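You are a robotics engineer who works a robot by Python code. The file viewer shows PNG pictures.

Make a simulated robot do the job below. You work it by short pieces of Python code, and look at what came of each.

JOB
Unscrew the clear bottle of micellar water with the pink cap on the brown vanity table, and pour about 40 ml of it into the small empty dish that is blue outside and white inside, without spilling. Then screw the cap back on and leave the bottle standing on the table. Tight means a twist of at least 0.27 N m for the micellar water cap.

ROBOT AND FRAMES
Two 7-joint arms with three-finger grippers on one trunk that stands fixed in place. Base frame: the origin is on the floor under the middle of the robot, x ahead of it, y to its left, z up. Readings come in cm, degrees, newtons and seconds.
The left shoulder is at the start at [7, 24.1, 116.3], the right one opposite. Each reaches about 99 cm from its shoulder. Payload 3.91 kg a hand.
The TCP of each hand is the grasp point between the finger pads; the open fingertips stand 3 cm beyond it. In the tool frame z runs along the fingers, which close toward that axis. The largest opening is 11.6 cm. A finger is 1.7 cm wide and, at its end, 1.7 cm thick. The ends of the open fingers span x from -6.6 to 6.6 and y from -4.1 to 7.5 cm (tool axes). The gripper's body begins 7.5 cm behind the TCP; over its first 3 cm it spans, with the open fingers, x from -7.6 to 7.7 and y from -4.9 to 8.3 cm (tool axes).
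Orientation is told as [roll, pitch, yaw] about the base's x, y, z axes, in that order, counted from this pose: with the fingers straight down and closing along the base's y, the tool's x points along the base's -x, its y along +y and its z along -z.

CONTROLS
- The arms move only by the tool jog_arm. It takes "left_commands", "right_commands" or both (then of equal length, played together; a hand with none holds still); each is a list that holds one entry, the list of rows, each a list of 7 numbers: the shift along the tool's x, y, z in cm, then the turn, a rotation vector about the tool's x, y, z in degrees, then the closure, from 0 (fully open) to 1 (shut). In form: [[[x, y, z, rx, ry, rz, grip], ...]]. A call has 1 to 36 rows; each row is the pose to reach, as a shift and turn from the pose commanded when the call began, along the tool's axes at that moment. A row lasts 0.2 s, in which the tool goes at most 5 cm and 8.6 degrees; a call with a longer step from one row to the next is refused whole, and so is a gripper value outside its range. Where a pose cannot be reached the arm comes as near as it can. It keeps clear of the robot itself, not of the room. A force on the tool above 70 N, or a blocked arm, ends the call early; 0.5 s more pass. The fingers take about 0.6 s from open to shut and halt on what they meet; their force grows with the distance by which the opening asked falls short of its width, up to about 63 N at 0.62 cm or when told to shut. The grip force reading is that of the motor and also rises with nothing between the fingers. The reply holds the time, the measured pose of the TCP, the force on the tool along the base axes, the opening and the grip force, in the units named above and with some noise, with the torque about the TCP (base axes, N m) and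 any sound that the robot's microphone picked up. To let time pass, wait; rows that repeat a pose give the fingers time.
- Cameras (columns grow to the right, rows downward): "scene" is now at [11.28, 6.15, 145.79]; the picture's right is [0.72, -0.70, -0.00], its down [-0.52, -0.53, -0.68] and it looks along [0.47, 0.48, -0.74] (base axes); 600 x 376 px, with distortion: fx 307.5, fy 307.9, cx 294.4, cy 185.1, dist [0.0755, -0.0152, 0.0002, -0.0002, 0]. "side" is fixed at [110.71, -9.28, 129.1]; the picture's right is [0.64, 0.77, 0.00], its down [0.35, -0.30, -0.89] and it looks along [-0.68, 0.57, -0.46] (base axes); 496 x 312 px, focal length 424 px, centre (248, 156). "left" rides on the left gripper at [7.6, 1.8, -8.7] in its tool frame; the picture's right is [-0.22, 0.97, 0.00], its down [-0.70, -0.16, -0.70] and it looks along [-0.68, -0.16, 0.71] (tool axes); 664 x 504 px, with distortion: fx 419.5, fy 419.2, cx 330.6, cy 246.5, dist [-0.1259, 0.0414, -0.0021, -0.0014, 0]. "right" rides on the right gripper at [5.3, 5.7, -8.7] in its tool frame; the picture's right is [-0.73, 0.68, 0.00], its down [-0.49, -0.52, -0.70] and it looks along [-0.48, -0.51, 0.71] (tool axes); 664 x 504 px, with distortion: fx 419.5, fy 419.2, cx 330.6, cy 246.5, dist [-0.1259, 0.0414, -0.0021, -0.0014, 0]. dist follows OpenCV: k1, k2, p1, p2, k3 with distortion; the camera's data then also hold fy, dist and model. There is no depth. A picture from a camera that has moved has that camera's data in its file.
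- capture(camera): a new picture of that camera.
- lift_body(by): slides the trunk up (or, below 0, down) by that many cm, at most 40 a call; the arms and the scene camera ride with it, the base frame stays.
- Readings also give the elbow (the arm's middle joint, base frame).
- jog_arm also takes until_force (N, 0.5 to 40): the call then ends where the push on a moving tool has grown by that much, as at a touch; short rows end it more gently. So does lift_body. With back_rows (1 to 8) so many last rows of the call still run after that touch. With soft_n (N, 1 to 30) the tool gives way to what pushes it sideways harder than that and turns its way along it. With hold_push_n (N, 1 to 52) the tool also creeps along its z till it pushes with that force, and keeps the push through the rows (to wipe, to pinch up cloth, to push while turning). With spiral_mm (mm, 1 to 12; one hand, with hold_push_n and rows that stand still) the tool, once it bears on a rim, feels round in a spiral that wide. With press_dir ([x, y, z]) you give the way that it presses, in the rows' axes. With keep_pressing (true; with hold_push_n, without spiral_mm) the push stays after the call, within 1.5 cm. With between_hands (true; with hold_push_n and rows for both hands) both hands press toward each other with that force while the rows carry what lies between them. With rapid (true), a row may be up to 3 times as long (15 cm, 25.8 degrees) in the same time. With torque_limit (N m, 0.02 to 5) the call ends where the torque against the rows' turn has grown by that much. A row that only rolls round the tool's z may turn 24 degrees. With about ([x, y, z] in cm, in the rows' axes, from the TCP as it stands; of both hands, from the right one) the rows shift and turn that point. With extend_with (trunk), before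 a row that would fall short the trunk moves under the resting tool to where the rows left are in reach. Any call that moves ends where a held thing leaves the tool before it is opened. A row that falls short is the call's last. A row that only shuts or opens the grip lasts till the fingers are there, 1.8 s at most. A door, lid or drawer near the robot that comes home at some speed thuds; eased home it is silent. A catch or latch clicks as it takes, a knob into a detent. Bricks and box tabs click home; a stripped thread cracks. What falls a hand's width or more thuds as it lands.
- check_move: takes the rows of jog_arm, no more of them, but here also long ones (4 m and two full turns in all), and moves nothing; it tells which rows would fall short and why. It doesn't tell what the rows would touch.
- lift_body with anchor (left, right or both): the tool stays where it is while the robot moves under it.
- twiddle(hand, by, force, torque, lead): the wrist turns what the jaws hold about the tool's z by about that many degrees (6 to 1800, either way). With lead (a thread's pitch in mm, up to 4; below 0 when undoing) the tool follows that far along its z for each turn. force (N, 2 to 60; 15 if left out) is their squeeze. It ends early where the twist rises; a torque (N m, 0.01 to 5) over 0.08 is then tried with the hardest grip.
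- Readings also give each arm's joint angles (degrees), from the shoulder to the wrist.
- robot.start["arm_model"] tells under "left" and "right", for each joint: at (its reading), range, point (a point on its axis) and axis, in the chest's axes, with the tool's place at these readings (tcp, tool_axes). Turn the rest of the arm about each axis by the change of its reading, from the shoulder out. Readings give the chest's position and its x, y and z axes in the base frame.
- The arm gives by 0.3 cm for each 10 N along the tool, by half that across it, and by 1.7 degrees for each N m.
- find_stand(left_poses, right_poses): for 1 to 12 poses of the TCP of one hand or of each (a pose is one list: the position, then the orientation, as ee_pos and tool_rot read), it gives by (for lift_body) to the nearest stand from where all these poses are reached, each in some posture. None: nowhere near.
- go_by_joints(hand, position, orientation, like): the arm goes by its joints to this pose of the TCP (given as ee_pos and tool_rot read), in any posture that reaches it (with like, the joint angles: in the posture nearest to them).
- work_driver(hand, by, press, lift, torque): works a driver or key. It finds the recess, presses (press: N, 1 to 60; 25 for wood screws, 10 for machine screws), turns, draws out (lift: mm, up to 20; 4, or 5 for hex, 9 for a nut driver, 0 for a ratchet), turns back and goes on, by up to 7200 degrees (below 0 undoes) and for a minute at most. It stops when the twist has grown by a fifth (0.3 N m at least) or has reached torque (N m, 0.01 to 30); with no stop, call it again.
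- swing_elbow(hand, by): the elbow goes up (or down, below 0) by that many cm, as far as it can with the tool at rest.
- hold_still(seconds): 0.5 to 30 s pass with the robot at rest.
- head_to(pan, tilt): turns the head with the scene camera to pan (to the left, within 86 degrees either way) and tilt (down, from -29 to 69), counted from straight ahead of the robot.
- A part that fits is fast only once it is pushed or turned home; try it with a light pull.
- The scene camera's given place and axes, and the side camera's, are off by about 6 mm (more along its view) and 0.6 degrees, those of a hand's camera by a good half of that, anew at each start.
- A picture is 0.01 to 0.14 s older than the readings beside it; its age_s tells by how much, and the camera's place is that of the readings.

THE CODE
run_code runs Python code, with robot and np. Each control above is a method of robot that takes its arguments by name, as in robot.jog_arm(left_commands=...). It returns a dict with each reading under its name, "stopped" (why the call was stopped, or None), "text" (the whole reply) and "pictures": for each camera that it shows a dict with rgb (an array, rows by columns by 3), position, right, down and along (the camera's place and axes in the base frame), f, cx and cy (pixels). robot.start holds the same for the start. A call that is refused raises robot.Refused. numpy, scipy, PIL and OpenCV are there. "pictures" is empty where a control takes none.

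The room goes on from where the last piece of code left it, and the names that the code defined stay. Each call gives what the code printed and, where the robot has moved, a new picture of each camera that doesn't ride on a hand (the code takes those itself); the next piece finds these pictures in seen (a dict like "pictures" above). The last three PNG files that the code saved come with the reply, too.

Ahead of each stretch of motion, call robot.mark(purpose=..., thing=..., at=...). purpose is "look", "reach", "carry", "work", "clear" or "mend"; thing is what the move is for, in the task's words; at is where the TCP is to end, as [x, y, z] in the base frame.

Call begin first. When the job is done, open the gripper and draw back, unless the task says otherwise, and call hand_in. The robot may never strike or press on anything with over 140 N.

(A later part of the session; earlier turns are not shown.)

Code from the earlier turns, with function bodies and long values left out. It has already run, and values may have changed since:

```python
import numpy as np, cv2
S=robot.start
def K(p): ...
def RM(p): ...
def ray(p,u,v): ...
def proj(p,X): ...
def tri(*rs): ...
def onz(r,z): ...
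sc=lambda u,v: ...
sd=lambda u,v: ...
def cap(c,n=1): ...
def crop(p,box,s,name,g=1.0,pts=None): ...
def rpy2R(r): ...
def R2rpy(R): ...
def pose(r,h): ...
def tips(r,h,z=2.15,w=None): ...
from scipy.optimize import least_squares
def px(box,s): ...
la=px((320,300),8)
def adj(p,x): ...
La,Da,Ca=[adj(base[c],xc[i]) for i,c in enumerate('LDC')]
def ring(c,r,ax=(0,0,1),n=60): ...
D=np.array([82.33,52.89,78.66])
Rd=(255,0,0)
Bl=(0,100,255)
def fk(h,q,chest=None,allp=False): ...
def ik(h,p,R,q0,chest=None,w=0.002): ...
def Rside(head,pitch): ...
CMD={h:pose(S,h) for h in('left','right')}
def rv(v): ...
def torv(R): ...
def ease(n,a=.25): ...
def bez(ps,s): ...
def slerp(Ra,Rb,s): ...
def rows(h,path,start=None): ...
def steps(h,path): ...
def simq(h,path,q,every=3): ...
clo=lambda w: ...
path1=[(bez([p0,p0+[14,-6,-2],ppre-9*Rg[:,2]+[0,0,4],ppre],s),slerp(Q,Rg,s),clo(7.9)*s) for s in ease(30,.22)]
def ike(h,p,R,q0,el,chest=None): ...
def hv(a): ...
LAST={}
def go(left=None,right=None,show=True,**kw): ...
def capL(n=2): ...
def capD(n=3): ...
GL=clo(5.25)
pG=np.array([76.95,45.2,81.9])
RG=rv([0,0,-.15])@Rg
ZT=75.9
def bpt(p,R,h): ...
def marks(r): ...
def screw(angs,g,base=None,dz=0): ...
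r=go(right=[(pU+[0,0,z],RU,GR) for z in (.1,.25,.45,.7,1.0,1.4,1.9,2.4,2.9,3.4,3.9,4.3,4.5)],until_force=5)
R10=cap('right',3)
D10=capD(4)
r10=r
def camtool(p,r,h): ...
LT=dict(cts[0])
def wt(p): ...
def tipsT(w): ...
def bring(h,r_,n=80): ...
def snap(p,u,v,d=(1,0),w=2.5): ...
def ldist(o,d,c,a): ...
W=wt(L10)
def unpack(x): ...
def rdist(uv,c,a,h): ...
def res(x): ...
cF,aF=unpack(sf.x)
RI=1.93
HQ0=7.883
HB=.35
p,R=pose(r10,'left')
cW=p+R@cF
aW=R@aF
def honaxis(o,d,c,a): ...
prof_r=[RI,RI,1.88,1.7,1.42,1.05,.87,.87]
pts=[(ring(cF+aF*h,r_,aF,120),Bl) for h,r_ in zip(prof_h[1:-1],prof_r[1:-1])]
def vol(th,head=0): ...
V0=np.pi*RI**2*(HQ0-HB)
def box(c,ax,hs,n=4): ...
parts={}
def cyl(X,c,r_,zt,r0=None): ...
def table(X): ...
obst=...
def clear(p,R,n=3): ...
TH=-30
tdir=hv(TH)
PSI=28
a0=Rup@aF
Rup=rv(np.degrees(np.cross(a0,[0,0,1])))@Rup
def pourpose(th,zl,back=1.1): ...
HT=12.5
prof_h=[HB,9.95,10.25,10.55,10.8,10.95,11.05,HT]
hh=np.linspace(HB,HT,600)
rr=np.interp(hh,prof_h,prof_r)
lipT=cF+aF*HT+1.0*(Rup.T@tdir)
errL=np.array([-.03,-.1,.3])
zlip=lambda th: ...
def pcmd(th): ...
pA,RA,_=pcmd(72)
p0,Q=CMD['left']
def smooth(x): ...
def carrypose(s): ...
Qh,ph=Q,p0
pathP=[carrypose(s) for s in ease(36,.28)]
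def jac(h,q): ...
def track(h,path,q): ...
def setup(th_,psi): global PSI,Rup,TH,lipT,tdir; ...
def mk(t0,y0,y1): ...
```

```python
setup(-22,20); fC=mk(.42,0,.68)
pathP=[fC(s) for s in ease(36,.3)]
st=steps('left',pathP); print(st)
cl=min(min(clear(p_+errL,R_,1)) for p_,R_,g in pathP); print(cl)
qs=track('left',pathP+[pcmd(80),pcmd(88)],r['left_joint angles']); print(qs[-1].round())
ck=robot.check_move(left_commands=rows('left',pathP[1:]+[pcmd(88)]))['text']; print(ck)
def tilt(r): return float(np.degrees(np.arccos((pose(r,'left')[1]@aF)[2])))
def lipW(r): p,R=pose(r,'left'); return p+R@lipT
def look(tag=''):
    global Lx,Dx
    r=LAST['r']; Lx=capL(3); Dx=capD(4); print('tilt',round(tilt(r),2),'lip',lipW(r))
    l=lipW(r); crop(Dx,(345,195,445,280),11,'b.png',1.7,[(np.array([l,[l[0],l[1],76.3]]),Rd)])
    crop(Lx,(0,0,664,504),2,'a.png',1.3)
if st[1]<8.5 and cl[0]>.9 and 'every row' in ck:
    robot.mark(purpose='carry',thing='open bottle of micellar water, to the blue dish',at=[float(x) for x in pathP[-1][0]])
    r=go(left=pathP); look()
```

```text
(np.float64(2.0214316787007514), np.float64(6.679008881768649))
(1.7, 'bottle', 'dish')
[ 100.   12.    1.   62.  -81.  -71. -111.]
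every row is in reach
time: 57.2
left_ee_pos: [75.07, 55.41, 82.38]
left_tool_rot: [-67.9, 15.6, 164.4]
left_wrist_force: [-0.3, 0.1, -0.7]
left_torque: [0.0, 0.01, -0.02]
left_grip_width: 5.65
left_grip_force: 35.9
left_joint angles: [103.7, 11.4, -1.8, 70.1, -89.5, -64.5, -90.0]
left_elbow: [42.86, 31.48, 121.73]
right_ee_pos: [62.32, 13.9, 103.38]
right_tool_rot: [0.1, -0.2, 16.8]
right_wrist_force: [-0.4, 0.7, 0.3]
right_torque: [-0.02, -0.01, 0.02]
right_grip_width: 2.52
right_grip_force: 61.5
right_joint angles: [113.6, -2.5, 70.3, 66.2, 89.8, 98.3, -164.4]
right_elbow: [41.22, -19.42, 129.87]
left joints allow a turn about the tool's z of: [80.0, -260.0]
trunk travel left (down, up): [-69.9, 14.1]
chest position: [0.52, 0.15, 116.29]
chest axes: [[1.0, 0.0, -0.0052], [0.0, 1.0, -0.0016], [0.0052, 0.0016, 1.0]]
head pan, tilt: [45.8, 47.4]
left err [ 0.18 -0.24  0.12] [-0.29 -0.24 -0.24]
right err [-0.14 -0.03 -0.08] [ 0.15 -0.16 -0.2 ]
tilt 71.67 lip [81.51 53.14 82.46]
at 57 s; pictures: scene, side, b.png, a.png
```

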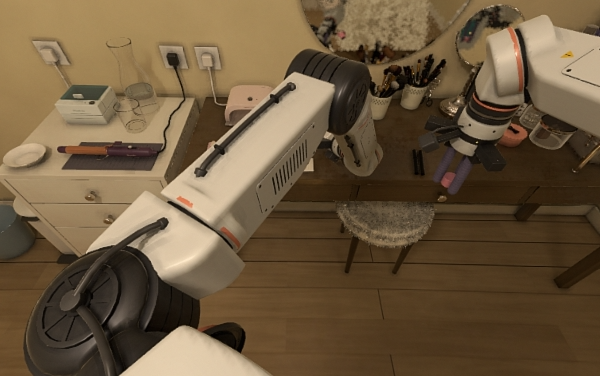

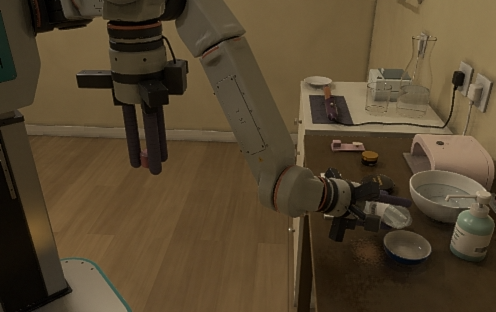

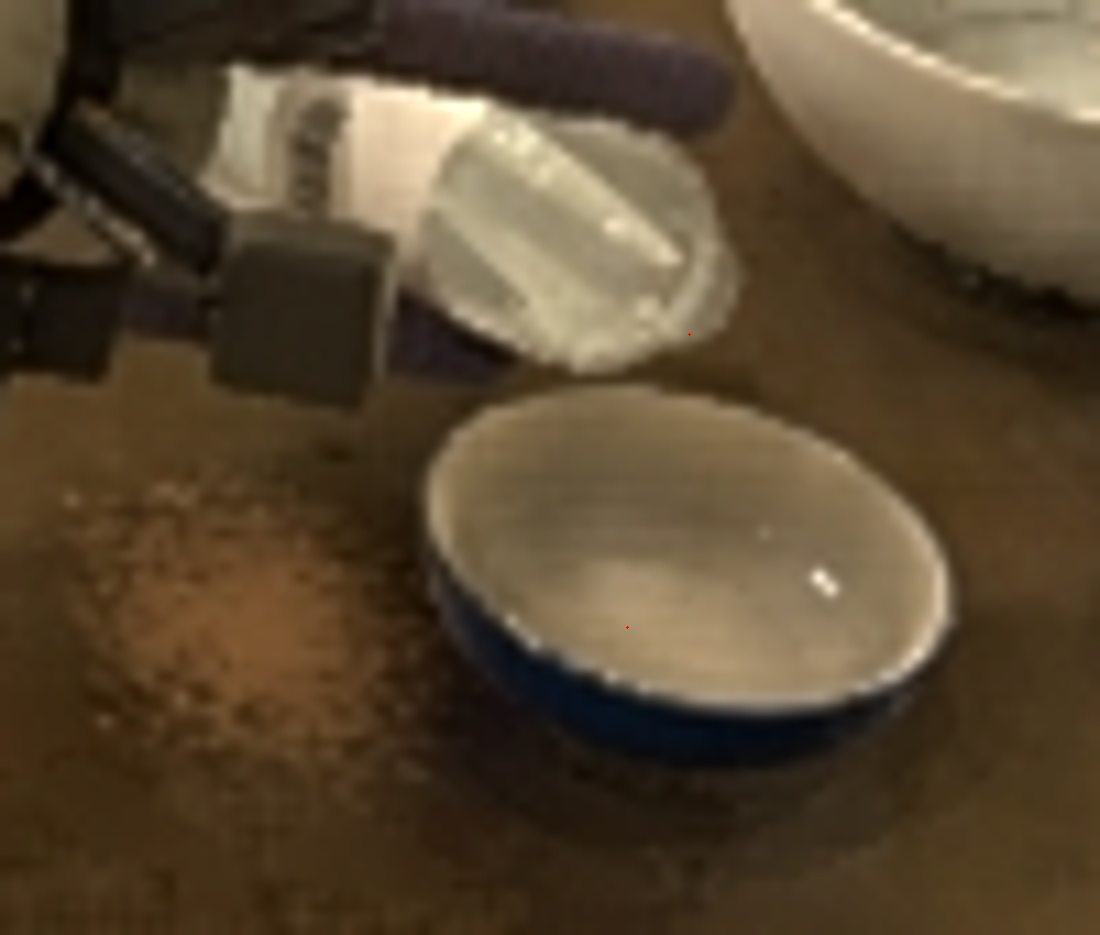

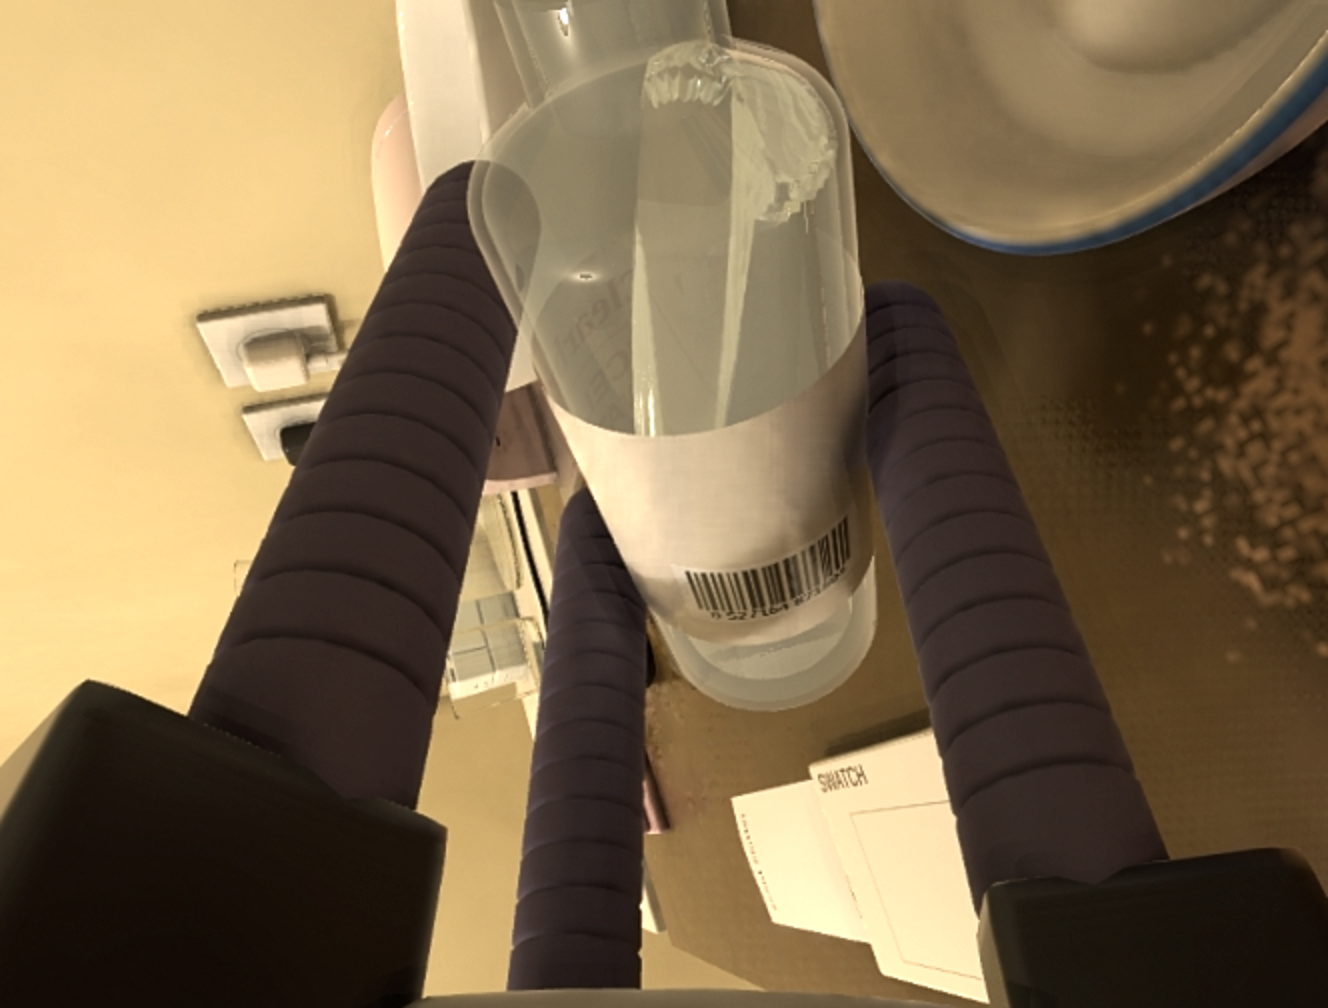

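```python
Ddry=Dx; Ldry=Lx
errL=np.array([.1,-.2,.15])
robot.mark(purpose='work',thing='pour about 40 ml of micellar water into the blue dish',at=[float(x) for x in pcmd(86)[0]])
def tiltpath(a,b,n,hold=0):
    d0=CMD['left'][0]-pcmd(a)[0]; out=[]
    for s in ease(n,.3):
        p,R,g=pcmd(a+(b-a)*s); out.append((p+d0*(1-s),R,g))
    return out+[out[-1]]*hold
r=go(left=tiltpath(72,81.3,14,3)); look()
```

```text
time: 60.9
left_ee_pos: [75.07, 55.52, 82.31]
left_tool_rot: [-69.0, 6.7, 164.1]
left_wrist_force: [0.4, 1.1, -1.1]
left_mean force: [-0.03, 0.06, -1.46]
left_torque: [-0.03, 0.0, 0.01]
left_grip_width: 5.65
left_grip_force: 35.8
left_joint angles: [102.6, 11.7, -0.1, 67.2, -85.0, -68.1, -101.3]
left_elbow: [43.13, 31.62, 120.82]
right_ee_pos: [62.32, 13.9, 103.38]
right_tool_rot: [0.1, -0.2, 16.8]
right_wrist_force: [0.7, -0.1, -0.2]
right_mean force: [-0.13, -0.01, -0.12]
right_torque: [-0.03, 0.02, 0.0]
right_grip_width: 2.52
right_grip_force: 60.7
right_joint angles: [114.4, -2.8, 69.3, 66.0, 91.3, 97.8, -164.6]
right_elbow: [41.29, -19.15, 130.13]
left joints allow a turn about the tool's z of: [70.0, -280.0]
trunk travel left (down, up): [-69.9, 14.1]
chest position: [0.58, 0.18, 116.0]
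chest axes: [[1.0, 0.0, -0.0052], [0.0, 1.0, -0.0016], [0.0052, 0.0016, 1.0]]
head pan, tilt: [45.8, 47.4]
left err [ 0.23 -0.2   0.03] [-0.36 -0.57 -0.31]
right err [-0.14 -0.03 -0.08] [ 0.15 -0.16 -0.2 ]
tilt 80.64 lip [81.44 53.26 81.33]
at 61 s; pictures: scene, side, b.png, a.png
```

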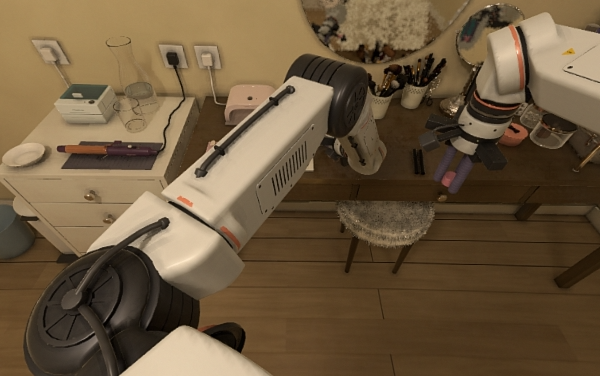

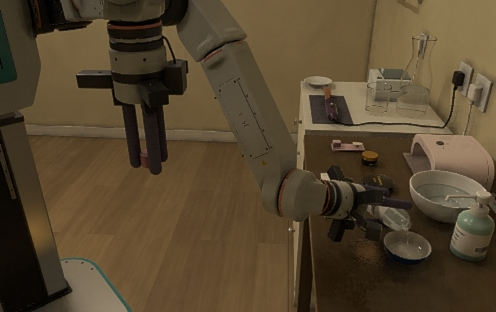

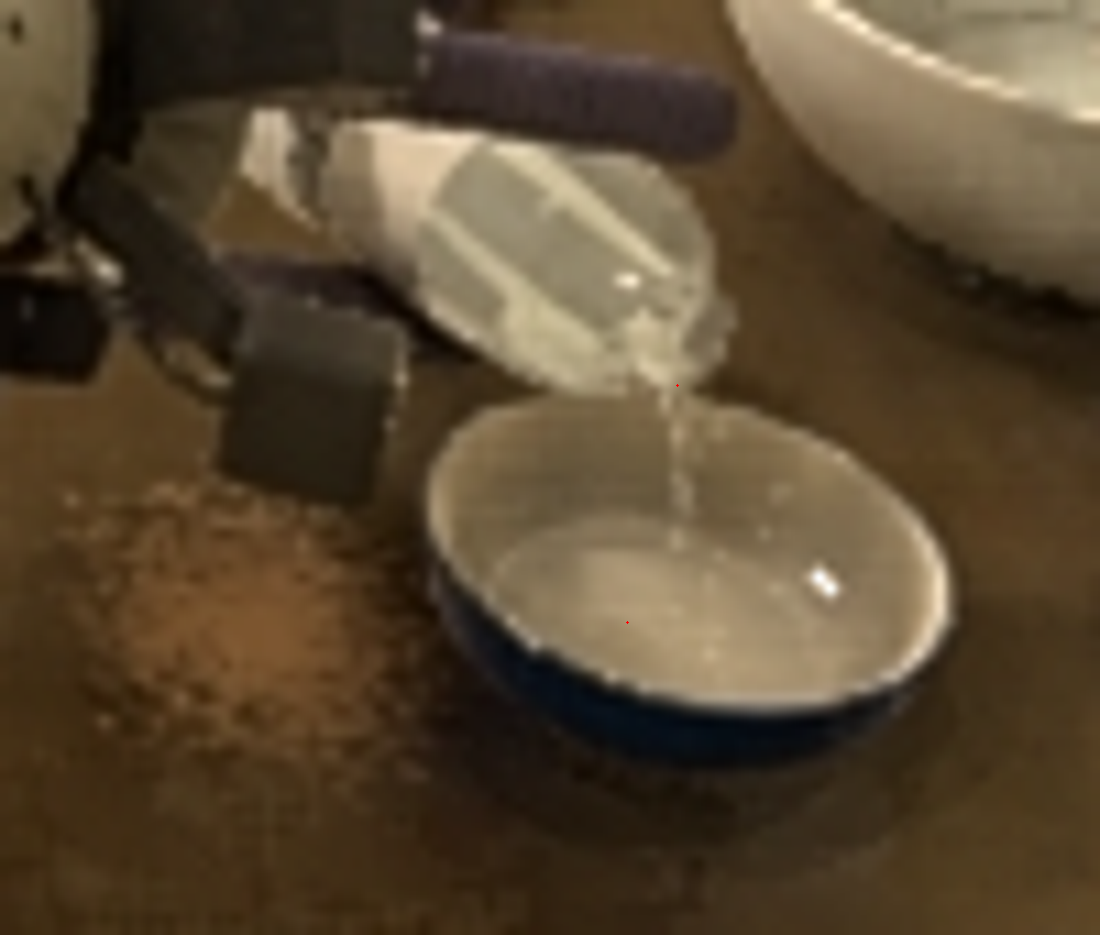

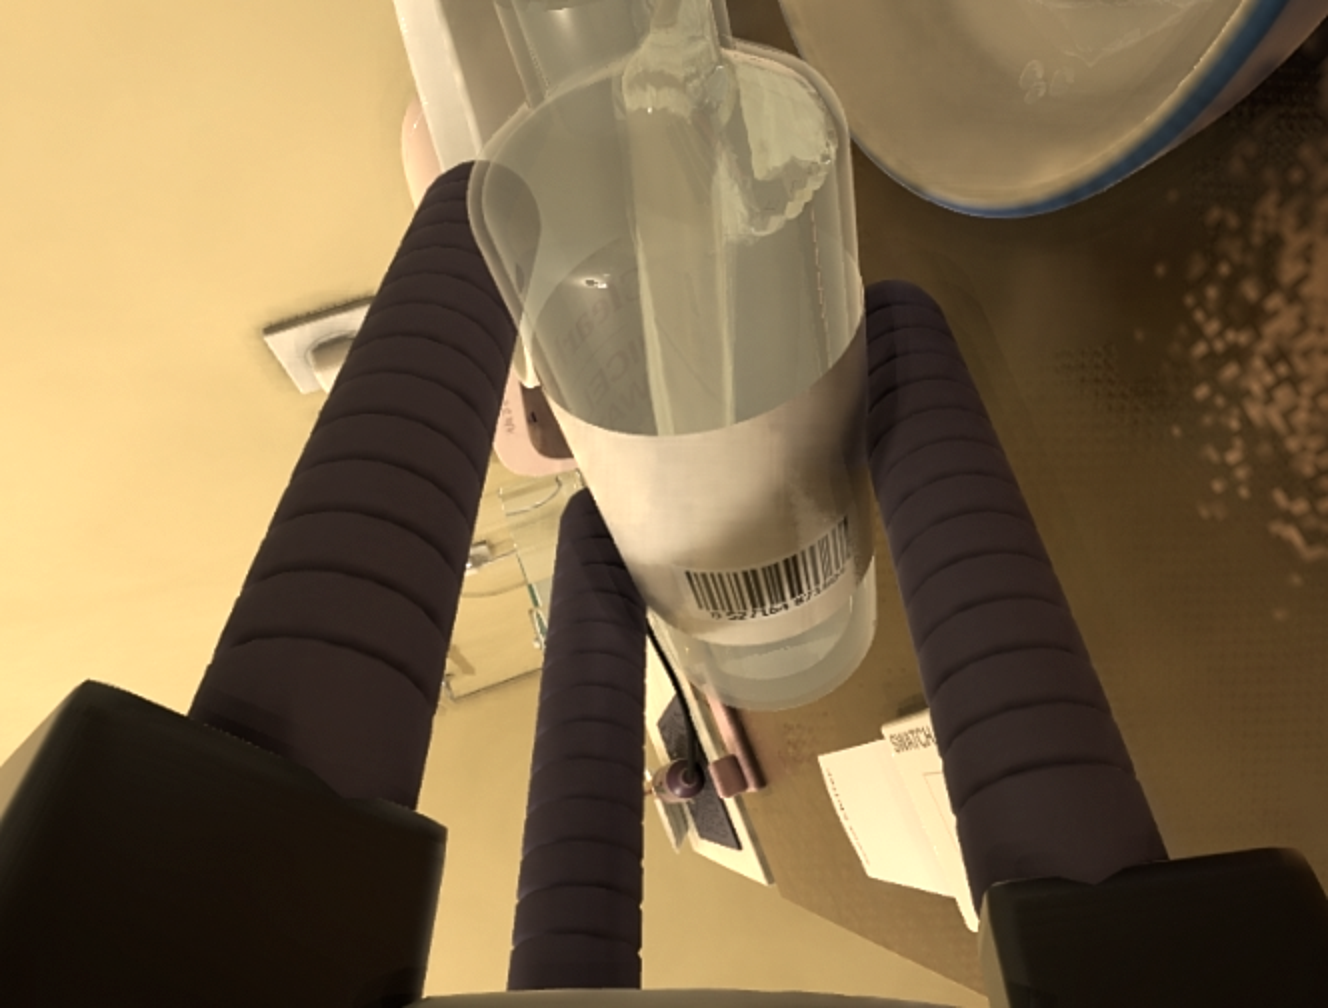

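```python
r=robot.hold_still(seconds=1.0); LAST['r']=r; print(r['time'],r['left_mean force'] if 'left_mean force' in r else r['left_wrist_force'],tilt(r))
D81=capD(8); L81=capL(4); r81=r
def enh(p,box,s,name,lo,hi,pts=None):
    q=dict(p); q['rgb']=np.clip((p['rgb'].astype(float)-lo)/(hi-lo)*255,0,255).astype(np.uint8); crop(q,box,s,name,1,pts)
enh(D81,(378,222,438,270),18,'b.png',30,150)
enh(L81,(380,0,664,130),4,'a.png',40,190)
df=D81['rgb'].astype(float)/D81['rgb'][270:310,400:480].mean()-Ddry['rgb'].astype(float)/Ddry['rgb'][270:310,400:480].mean()
crop(D81|{'rgb':np.clip(128+df*250,0,255).astype(np.uint8)},(378,222,438,270),18,'c.png')
```

```text
64.4 [-0.1, -0.22, -0.84] 80.53592494703844
at 65 s; pictures: scene, side, b.png, a.png, c.png
```

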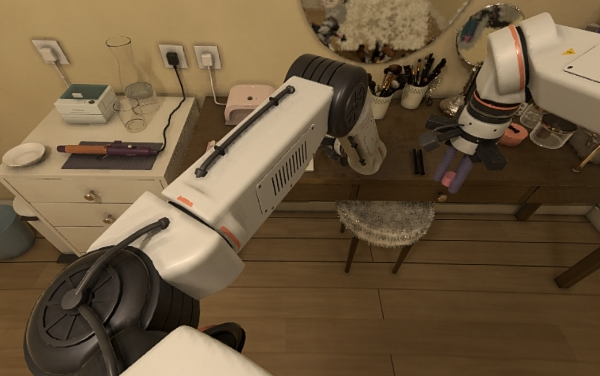

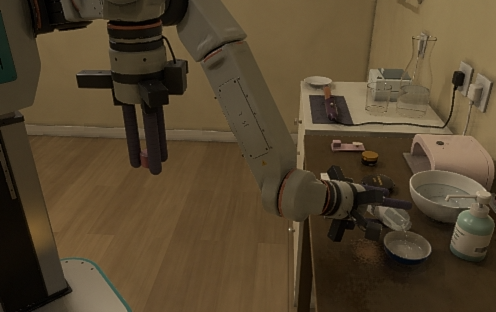

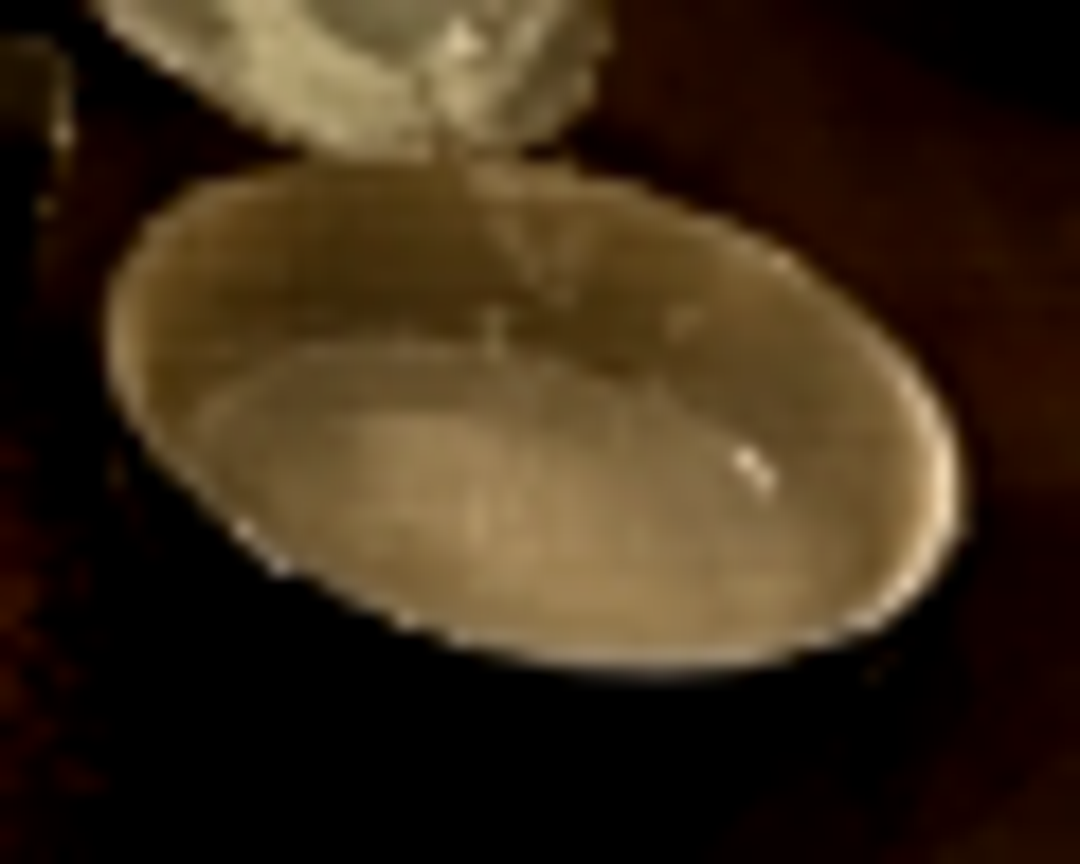

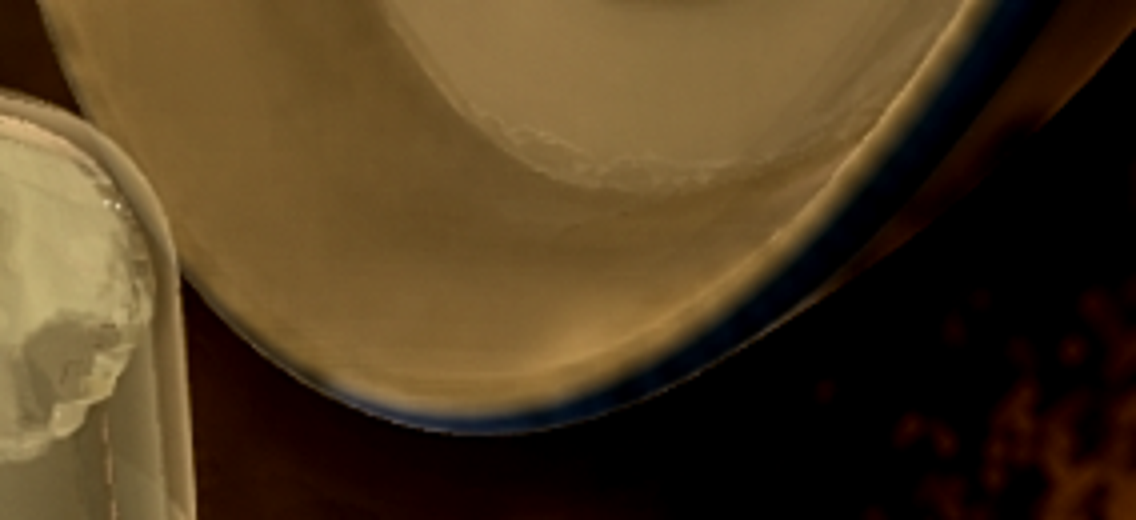

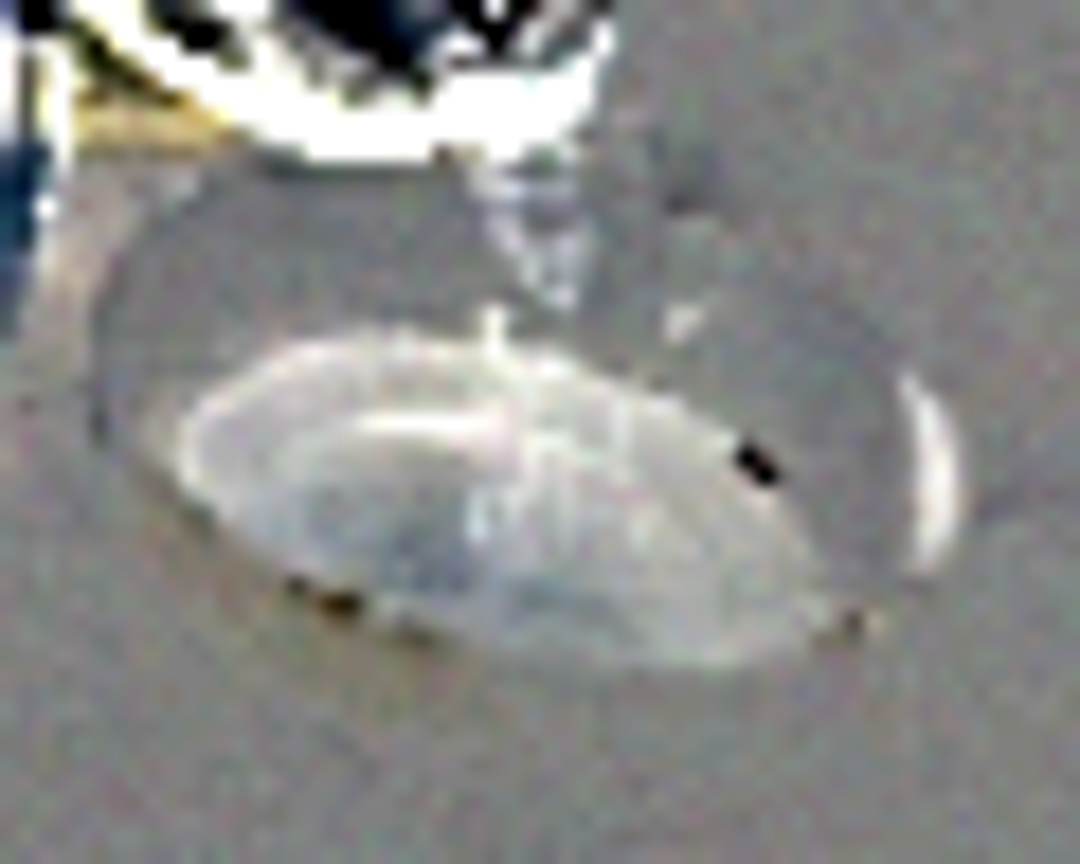

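```python
fz=px((378,222),18)
def circ(p,uvs,z,c=None):
    X=np.array([onz(ray(p,*u),z)[:2] for u in uvs])
    if c is not None: return np.linalg.norm(X-c,axis=1)
    s=least_squares(lambda x:np.linalg.norm(X-x[:2],axis=1)-x[2],[D[0],D[1],4]); return s.x,np.abs(s.fun).max()
rim=[fz(*x) for x in[(122,345),(150,240),(215,190),(640,197),(780,263),(880,365),(945,480),(905,590),(800,642),(660,658),(470,635),(280,562),(170,460)]]
rimD,e=circ(D81,rim,78.66); print('rim',rimD,e)
def pool(p,uvs,c):
    s=least_squares(lambda x:circ(p,uvs,x[0],c)-x[1],[77.2,3.2]); return s.x,np.abs(s.fun).max()
print('pool',pool(D81,[fz(*x) for x in[(178,450),(210,398),(290,350),(390,335),(540,350),(670,402),(770,480),(820,570)]],rimD[:2]))
fl=px((380,0),4)
rimL=[fl(*x) for x in[(70,50),(115,140),(250,320),(350,385),(470,402),(600,372),(750,275),(870,160),(950,45)]]
for z in(78.4,78.66,78.9): print(z,circ(L81,rimL,z))
cL=circ(L81,rimL,78.66)[0]
print('poolL',pool(L81,[fl(*x) for x in[(385,10),(430,75),(490,135),(570,182),(660,194),(740,178)]],cL[:2]))
# outer profile of the dish from the start picture of the left camera
sil=[la(*x) for x in[(520,405),(560,345),(620,305),(700,283),(780,286),(860,320),(920,372)]]
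for u in sil:
    zs=np.array([76,76.4,76.8,77.2,77.6,78,78.4]); print([round(float(np.linalg.norm(onz(ray(La,*u),z)[:2]-D[:2])),2) for z in zs])
print('model',V0-vol(80.6),V0-vol(80.6,.1))
```

```text
rim [82.18 53.03  4.02] 0.13054276448685442
pool (array([76.99,  3.15]), np.float64(0.05384314055017736))
78.4 (array([82.37, 53.15,  4.31]), np.float64(0.02812913053209609))
78.66 (array([82.27, 52.8 ,  4.12]), np.float64(0.0269355795612638))
78.9 (array([82.17, 52.47,  3.96]), np.float64(0.025833838323626956))
poolL (array([76.85,  3.35]), np.float64(0.03469662335414503))
[4.0, 3.8, 3.71, 3.74, 3.87, 4.11, 4.44]
[2.89, 3.07, 3.37, 3.75, 4.19, 4.68, 5.2]
[2.38, 2.87, 3.4, 3.96, 4.53, 5.12, 5.71]
[2.19, 2.8, 3.42, 4.04, 4.65, 5.27, 5.88]
[2.25, 2.74, 3.29, 3.85, 4.43, 5.02, 5.62]
[2.85, 2.93, 3.15, 3.47, 3.87, 4.33, 4.83]
[4.35, 4.06, 3.86, 3.77, 3.79, 3.93, 4.17]
model 16.62020763048517 12.574027420990234
at 65 s; pictures: none, as the robot has not moved
```

```python
r=go(left=tiltpath(81.3,86.0,10,12))
def dishlook():
    global Dx,Lx
    Dx=capD(8); Lx=capL(3); print('tilt',tilt(LAST['r']),lipW(LAST['r']))
    enh(Dx,(378,222,438,270),18,'b.png',30,150)
    enh(Lx,(200,0,664,370),3,'a.png',20,210)
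    df=Dx['rgb'].astype(float)/Dx['rgb'][270:310,400:480].mean()-Ddry['rgb'].astype(float)/Ddry['rgb'][270:310,400:480].mean()
    crop(Dx|{'rgb':np.clip(128+df*250,0,255).astype(np.uint8)},(378,222,438,270),18,'c.png')
dishlook()
```

```text
time: 71.5
left_ee_pos: [75.06, 55.35, 82.63]
left_tool_rot: [-69.4, 1.9, 164.0]
left_wrist_force: [-0.1, -0.8, -0.5]
left_mean force: [-0.04, 0.09, -0.97]
left_torque: [0.01, -0.03, 0.01]
left_grip_width: 5.65
left_grip_force: 35.9
left_joint angles: [102.2, 11.6, 0.3, 65.7, -82.4, -69.8, -107.3]
left_elbow: [43.02, 31.37, 120.52]
right_ee_pos: [62.32, 13.9, 103.38]
right_tool_rot: [0.1, -0.2, 16.8]
right_wrist_force: [-0.4, -0.7, -1.1]
right_mean force: [0.21, -0.04, -0.15]
right_torque: [0.02, -0.02, -0.03]
right_grip_width: 2.52
right_grip_force: 61.2
right_joint angles: [114.4, -2.8, 69.3, 66.0, 91.3, 97.8, -164.6]
right_elbow: [41.29, -19.15, 130.13]
left joints allow a turn about the tool's z of: [60.0, -280.0]
trunk travel left (down, up): [-69.9, 14.1]
chest position: [0.58, 0.17, 116.0]
chest axes: [[1.0, 0.0, -0.0052], [0.0, 1.0, -0.0016], [0.0052, 0.0016, 1.0]]
head pan, tilt: [45.8, 47.4]
left err [ 0.12 -0.33  0.07] [-0.45 -0.41 -0.36]
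right err [-0.14 -0.03 -0.08] [ 0.15 -0.16 -0.2 ]
tilt 85.44993724654572 [81.33 53.12 81.08]
at 72 s; pictures: scene, side, b.png, a.png, c.png
```

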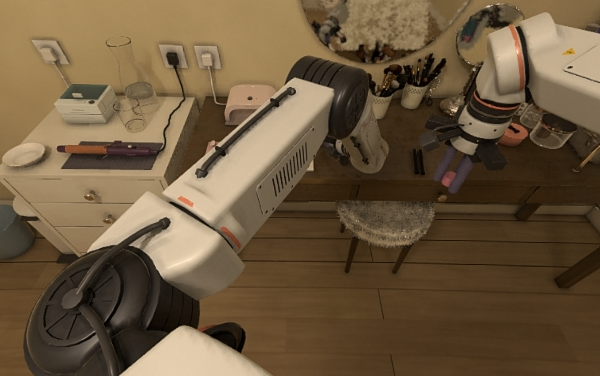

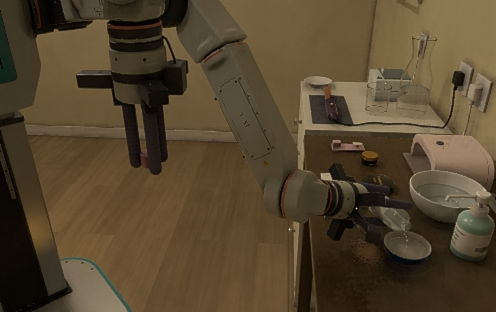

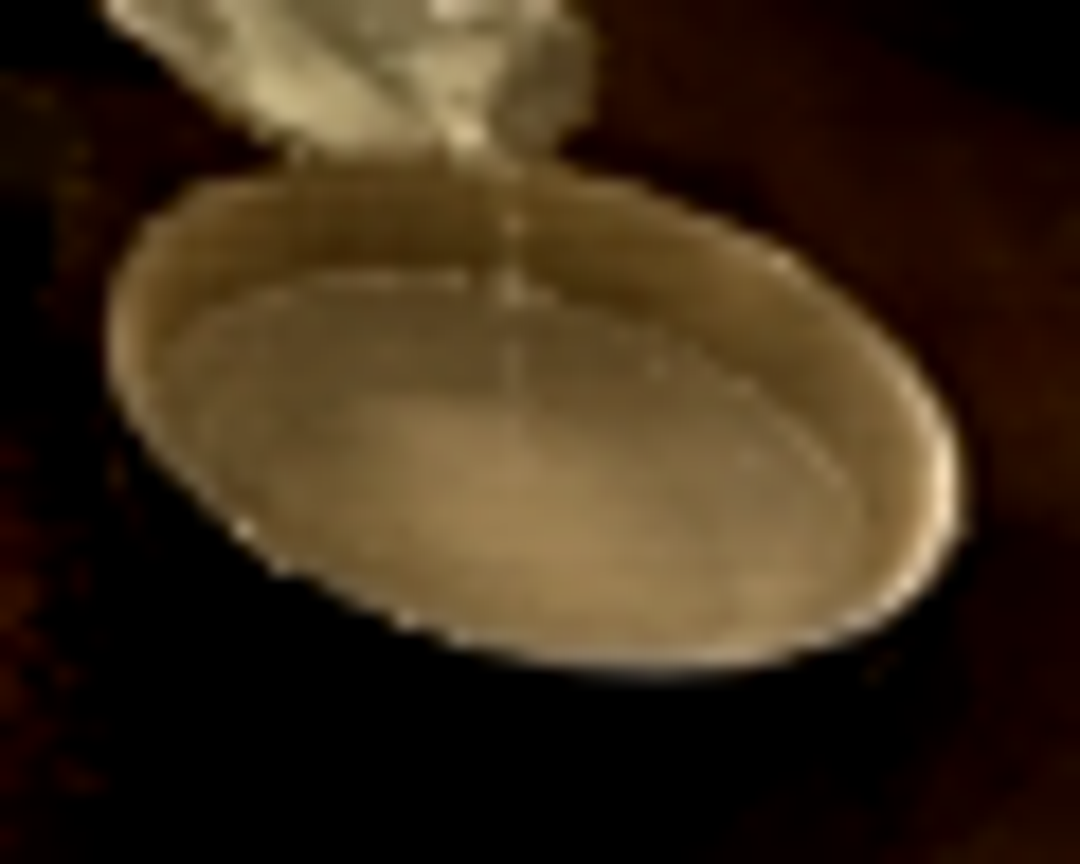

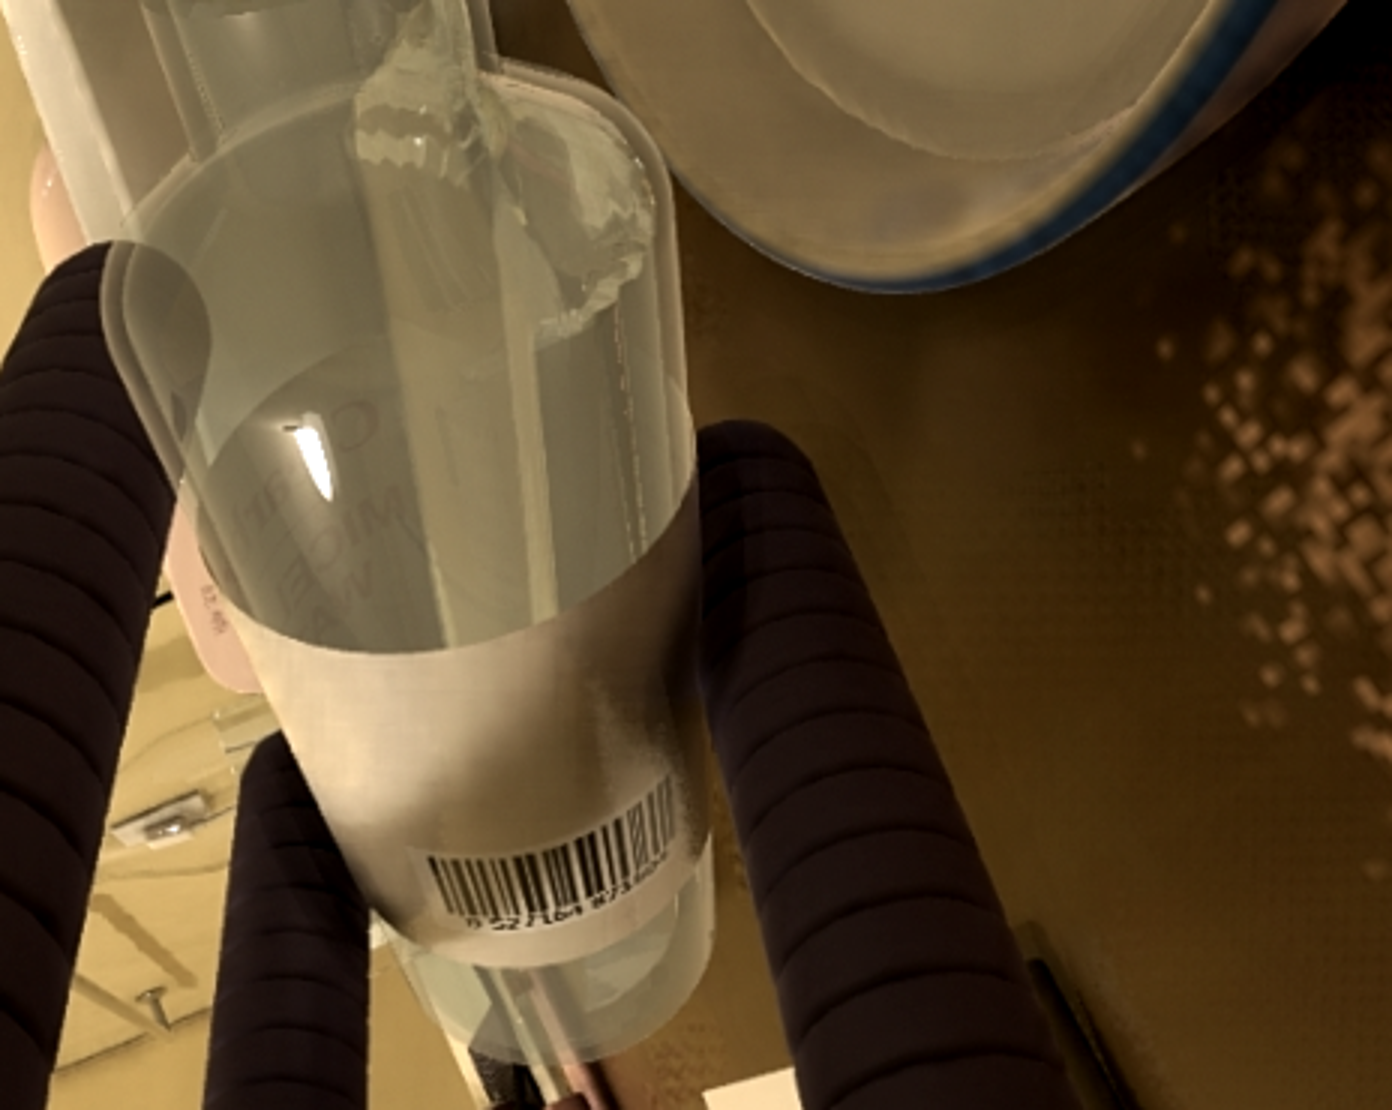

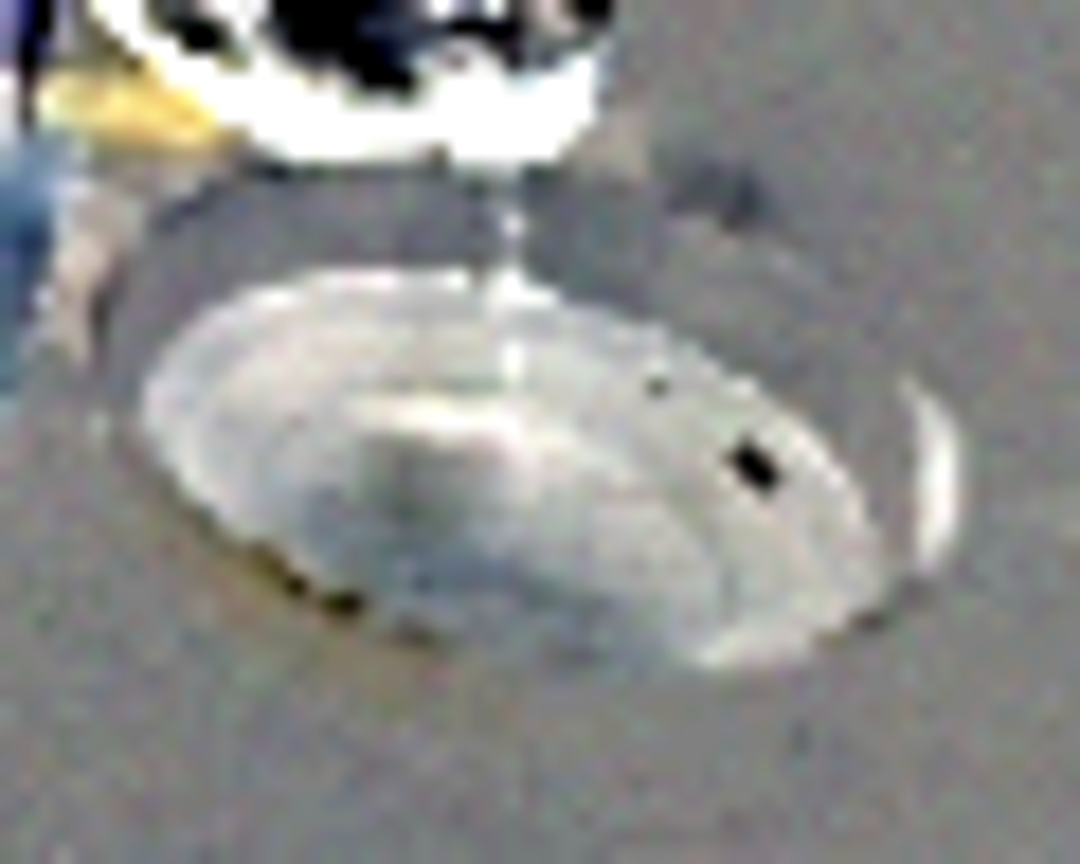

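```python
pl=pool(Dx,[fz(*x) for x in[(143,405),(175,335),(260,285),(400,268),(540,285),(670,337),(770,400),(850,485),(880,550)]],rimD[:2]); print('pool',pl)
f3=px((200,0),3)
rimL=[f3(*x) for x in[(590,30),(640,120),(730,215),(810,262),(890,278),(980,255),(1070,190),(1160,105),(1230,15)]]
cL2=circ(Lx,rimL,78.66); print(cL2)
print('poolL',pool(Lx,[f3(*x) for x in[(752,5),(800,72),(870,128),(950,157),(1030,158),(1100,130)]],cL2[0][:2]))
# water plane in the bottle from its lines on the near and far wall
p,R=pose(LAST['r'],'left'); upT=R.T@np.array([0,0,1.])
def wall(uv,far):
    o,d=ray(LT,*uv); oc=o-cF; A=d-(d@aF)*aF; Bv=oc-(oc@aF)*aF
    a,b,c=A@A,2*A@Bv,Bv@Bv-RI**2; t=(-b+(1 if far else -1)*np.sqrt(b*b-4*a*c))/(2*a); return o+t*d
def volplane(t,zl):
    s=np.clip((zl-hh*np.cos(t))/np.sin(t)/rr,-1,1); A=rr**2*(np.pi/2+np.arcsin(s)+s*np.sqrt(1-s*s)); return A.mean()*(HT-HB)
t=np.arccos(upT@aF)
for uv,far in[((385,300),1),((412,460),1),((442,630),1),((533,320),0),((545,470),0),((556,610),0)]:
    X=wall(f3(*uv),far); zl=(X-cF)@upT; print(far,round((X-cF)@aF,1),round(zl,2),'poured',round(V0-volplane(t,zl),1))
print('static limit',V0-vol(np.degrees(t)))
dishlook()
```

```text
pool (array([77.47,  3.62]), np.float64(0.05252704319581358))
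(array([82.44, 53.07,  4.33]), np.float64(0.03997342847063212))
poolL (array([77.39,  3.84]), np.float64(0.02398376147858272))
1 8.6 0.3 poured 32.8
1 6.8 0.31 poured 32.3
1 4.3 0.32 poured 32.2
0 10.4 0.49 poured 24.7
0 9.3 0.51 poured 24.1
0 8.0 0.52 poured 23.7
static limit 40.132776610313805
tilt 85.44993724654572 [81.33 53.12 81.08]
at 75 s; pictures: b.png, a.png, c.png
```

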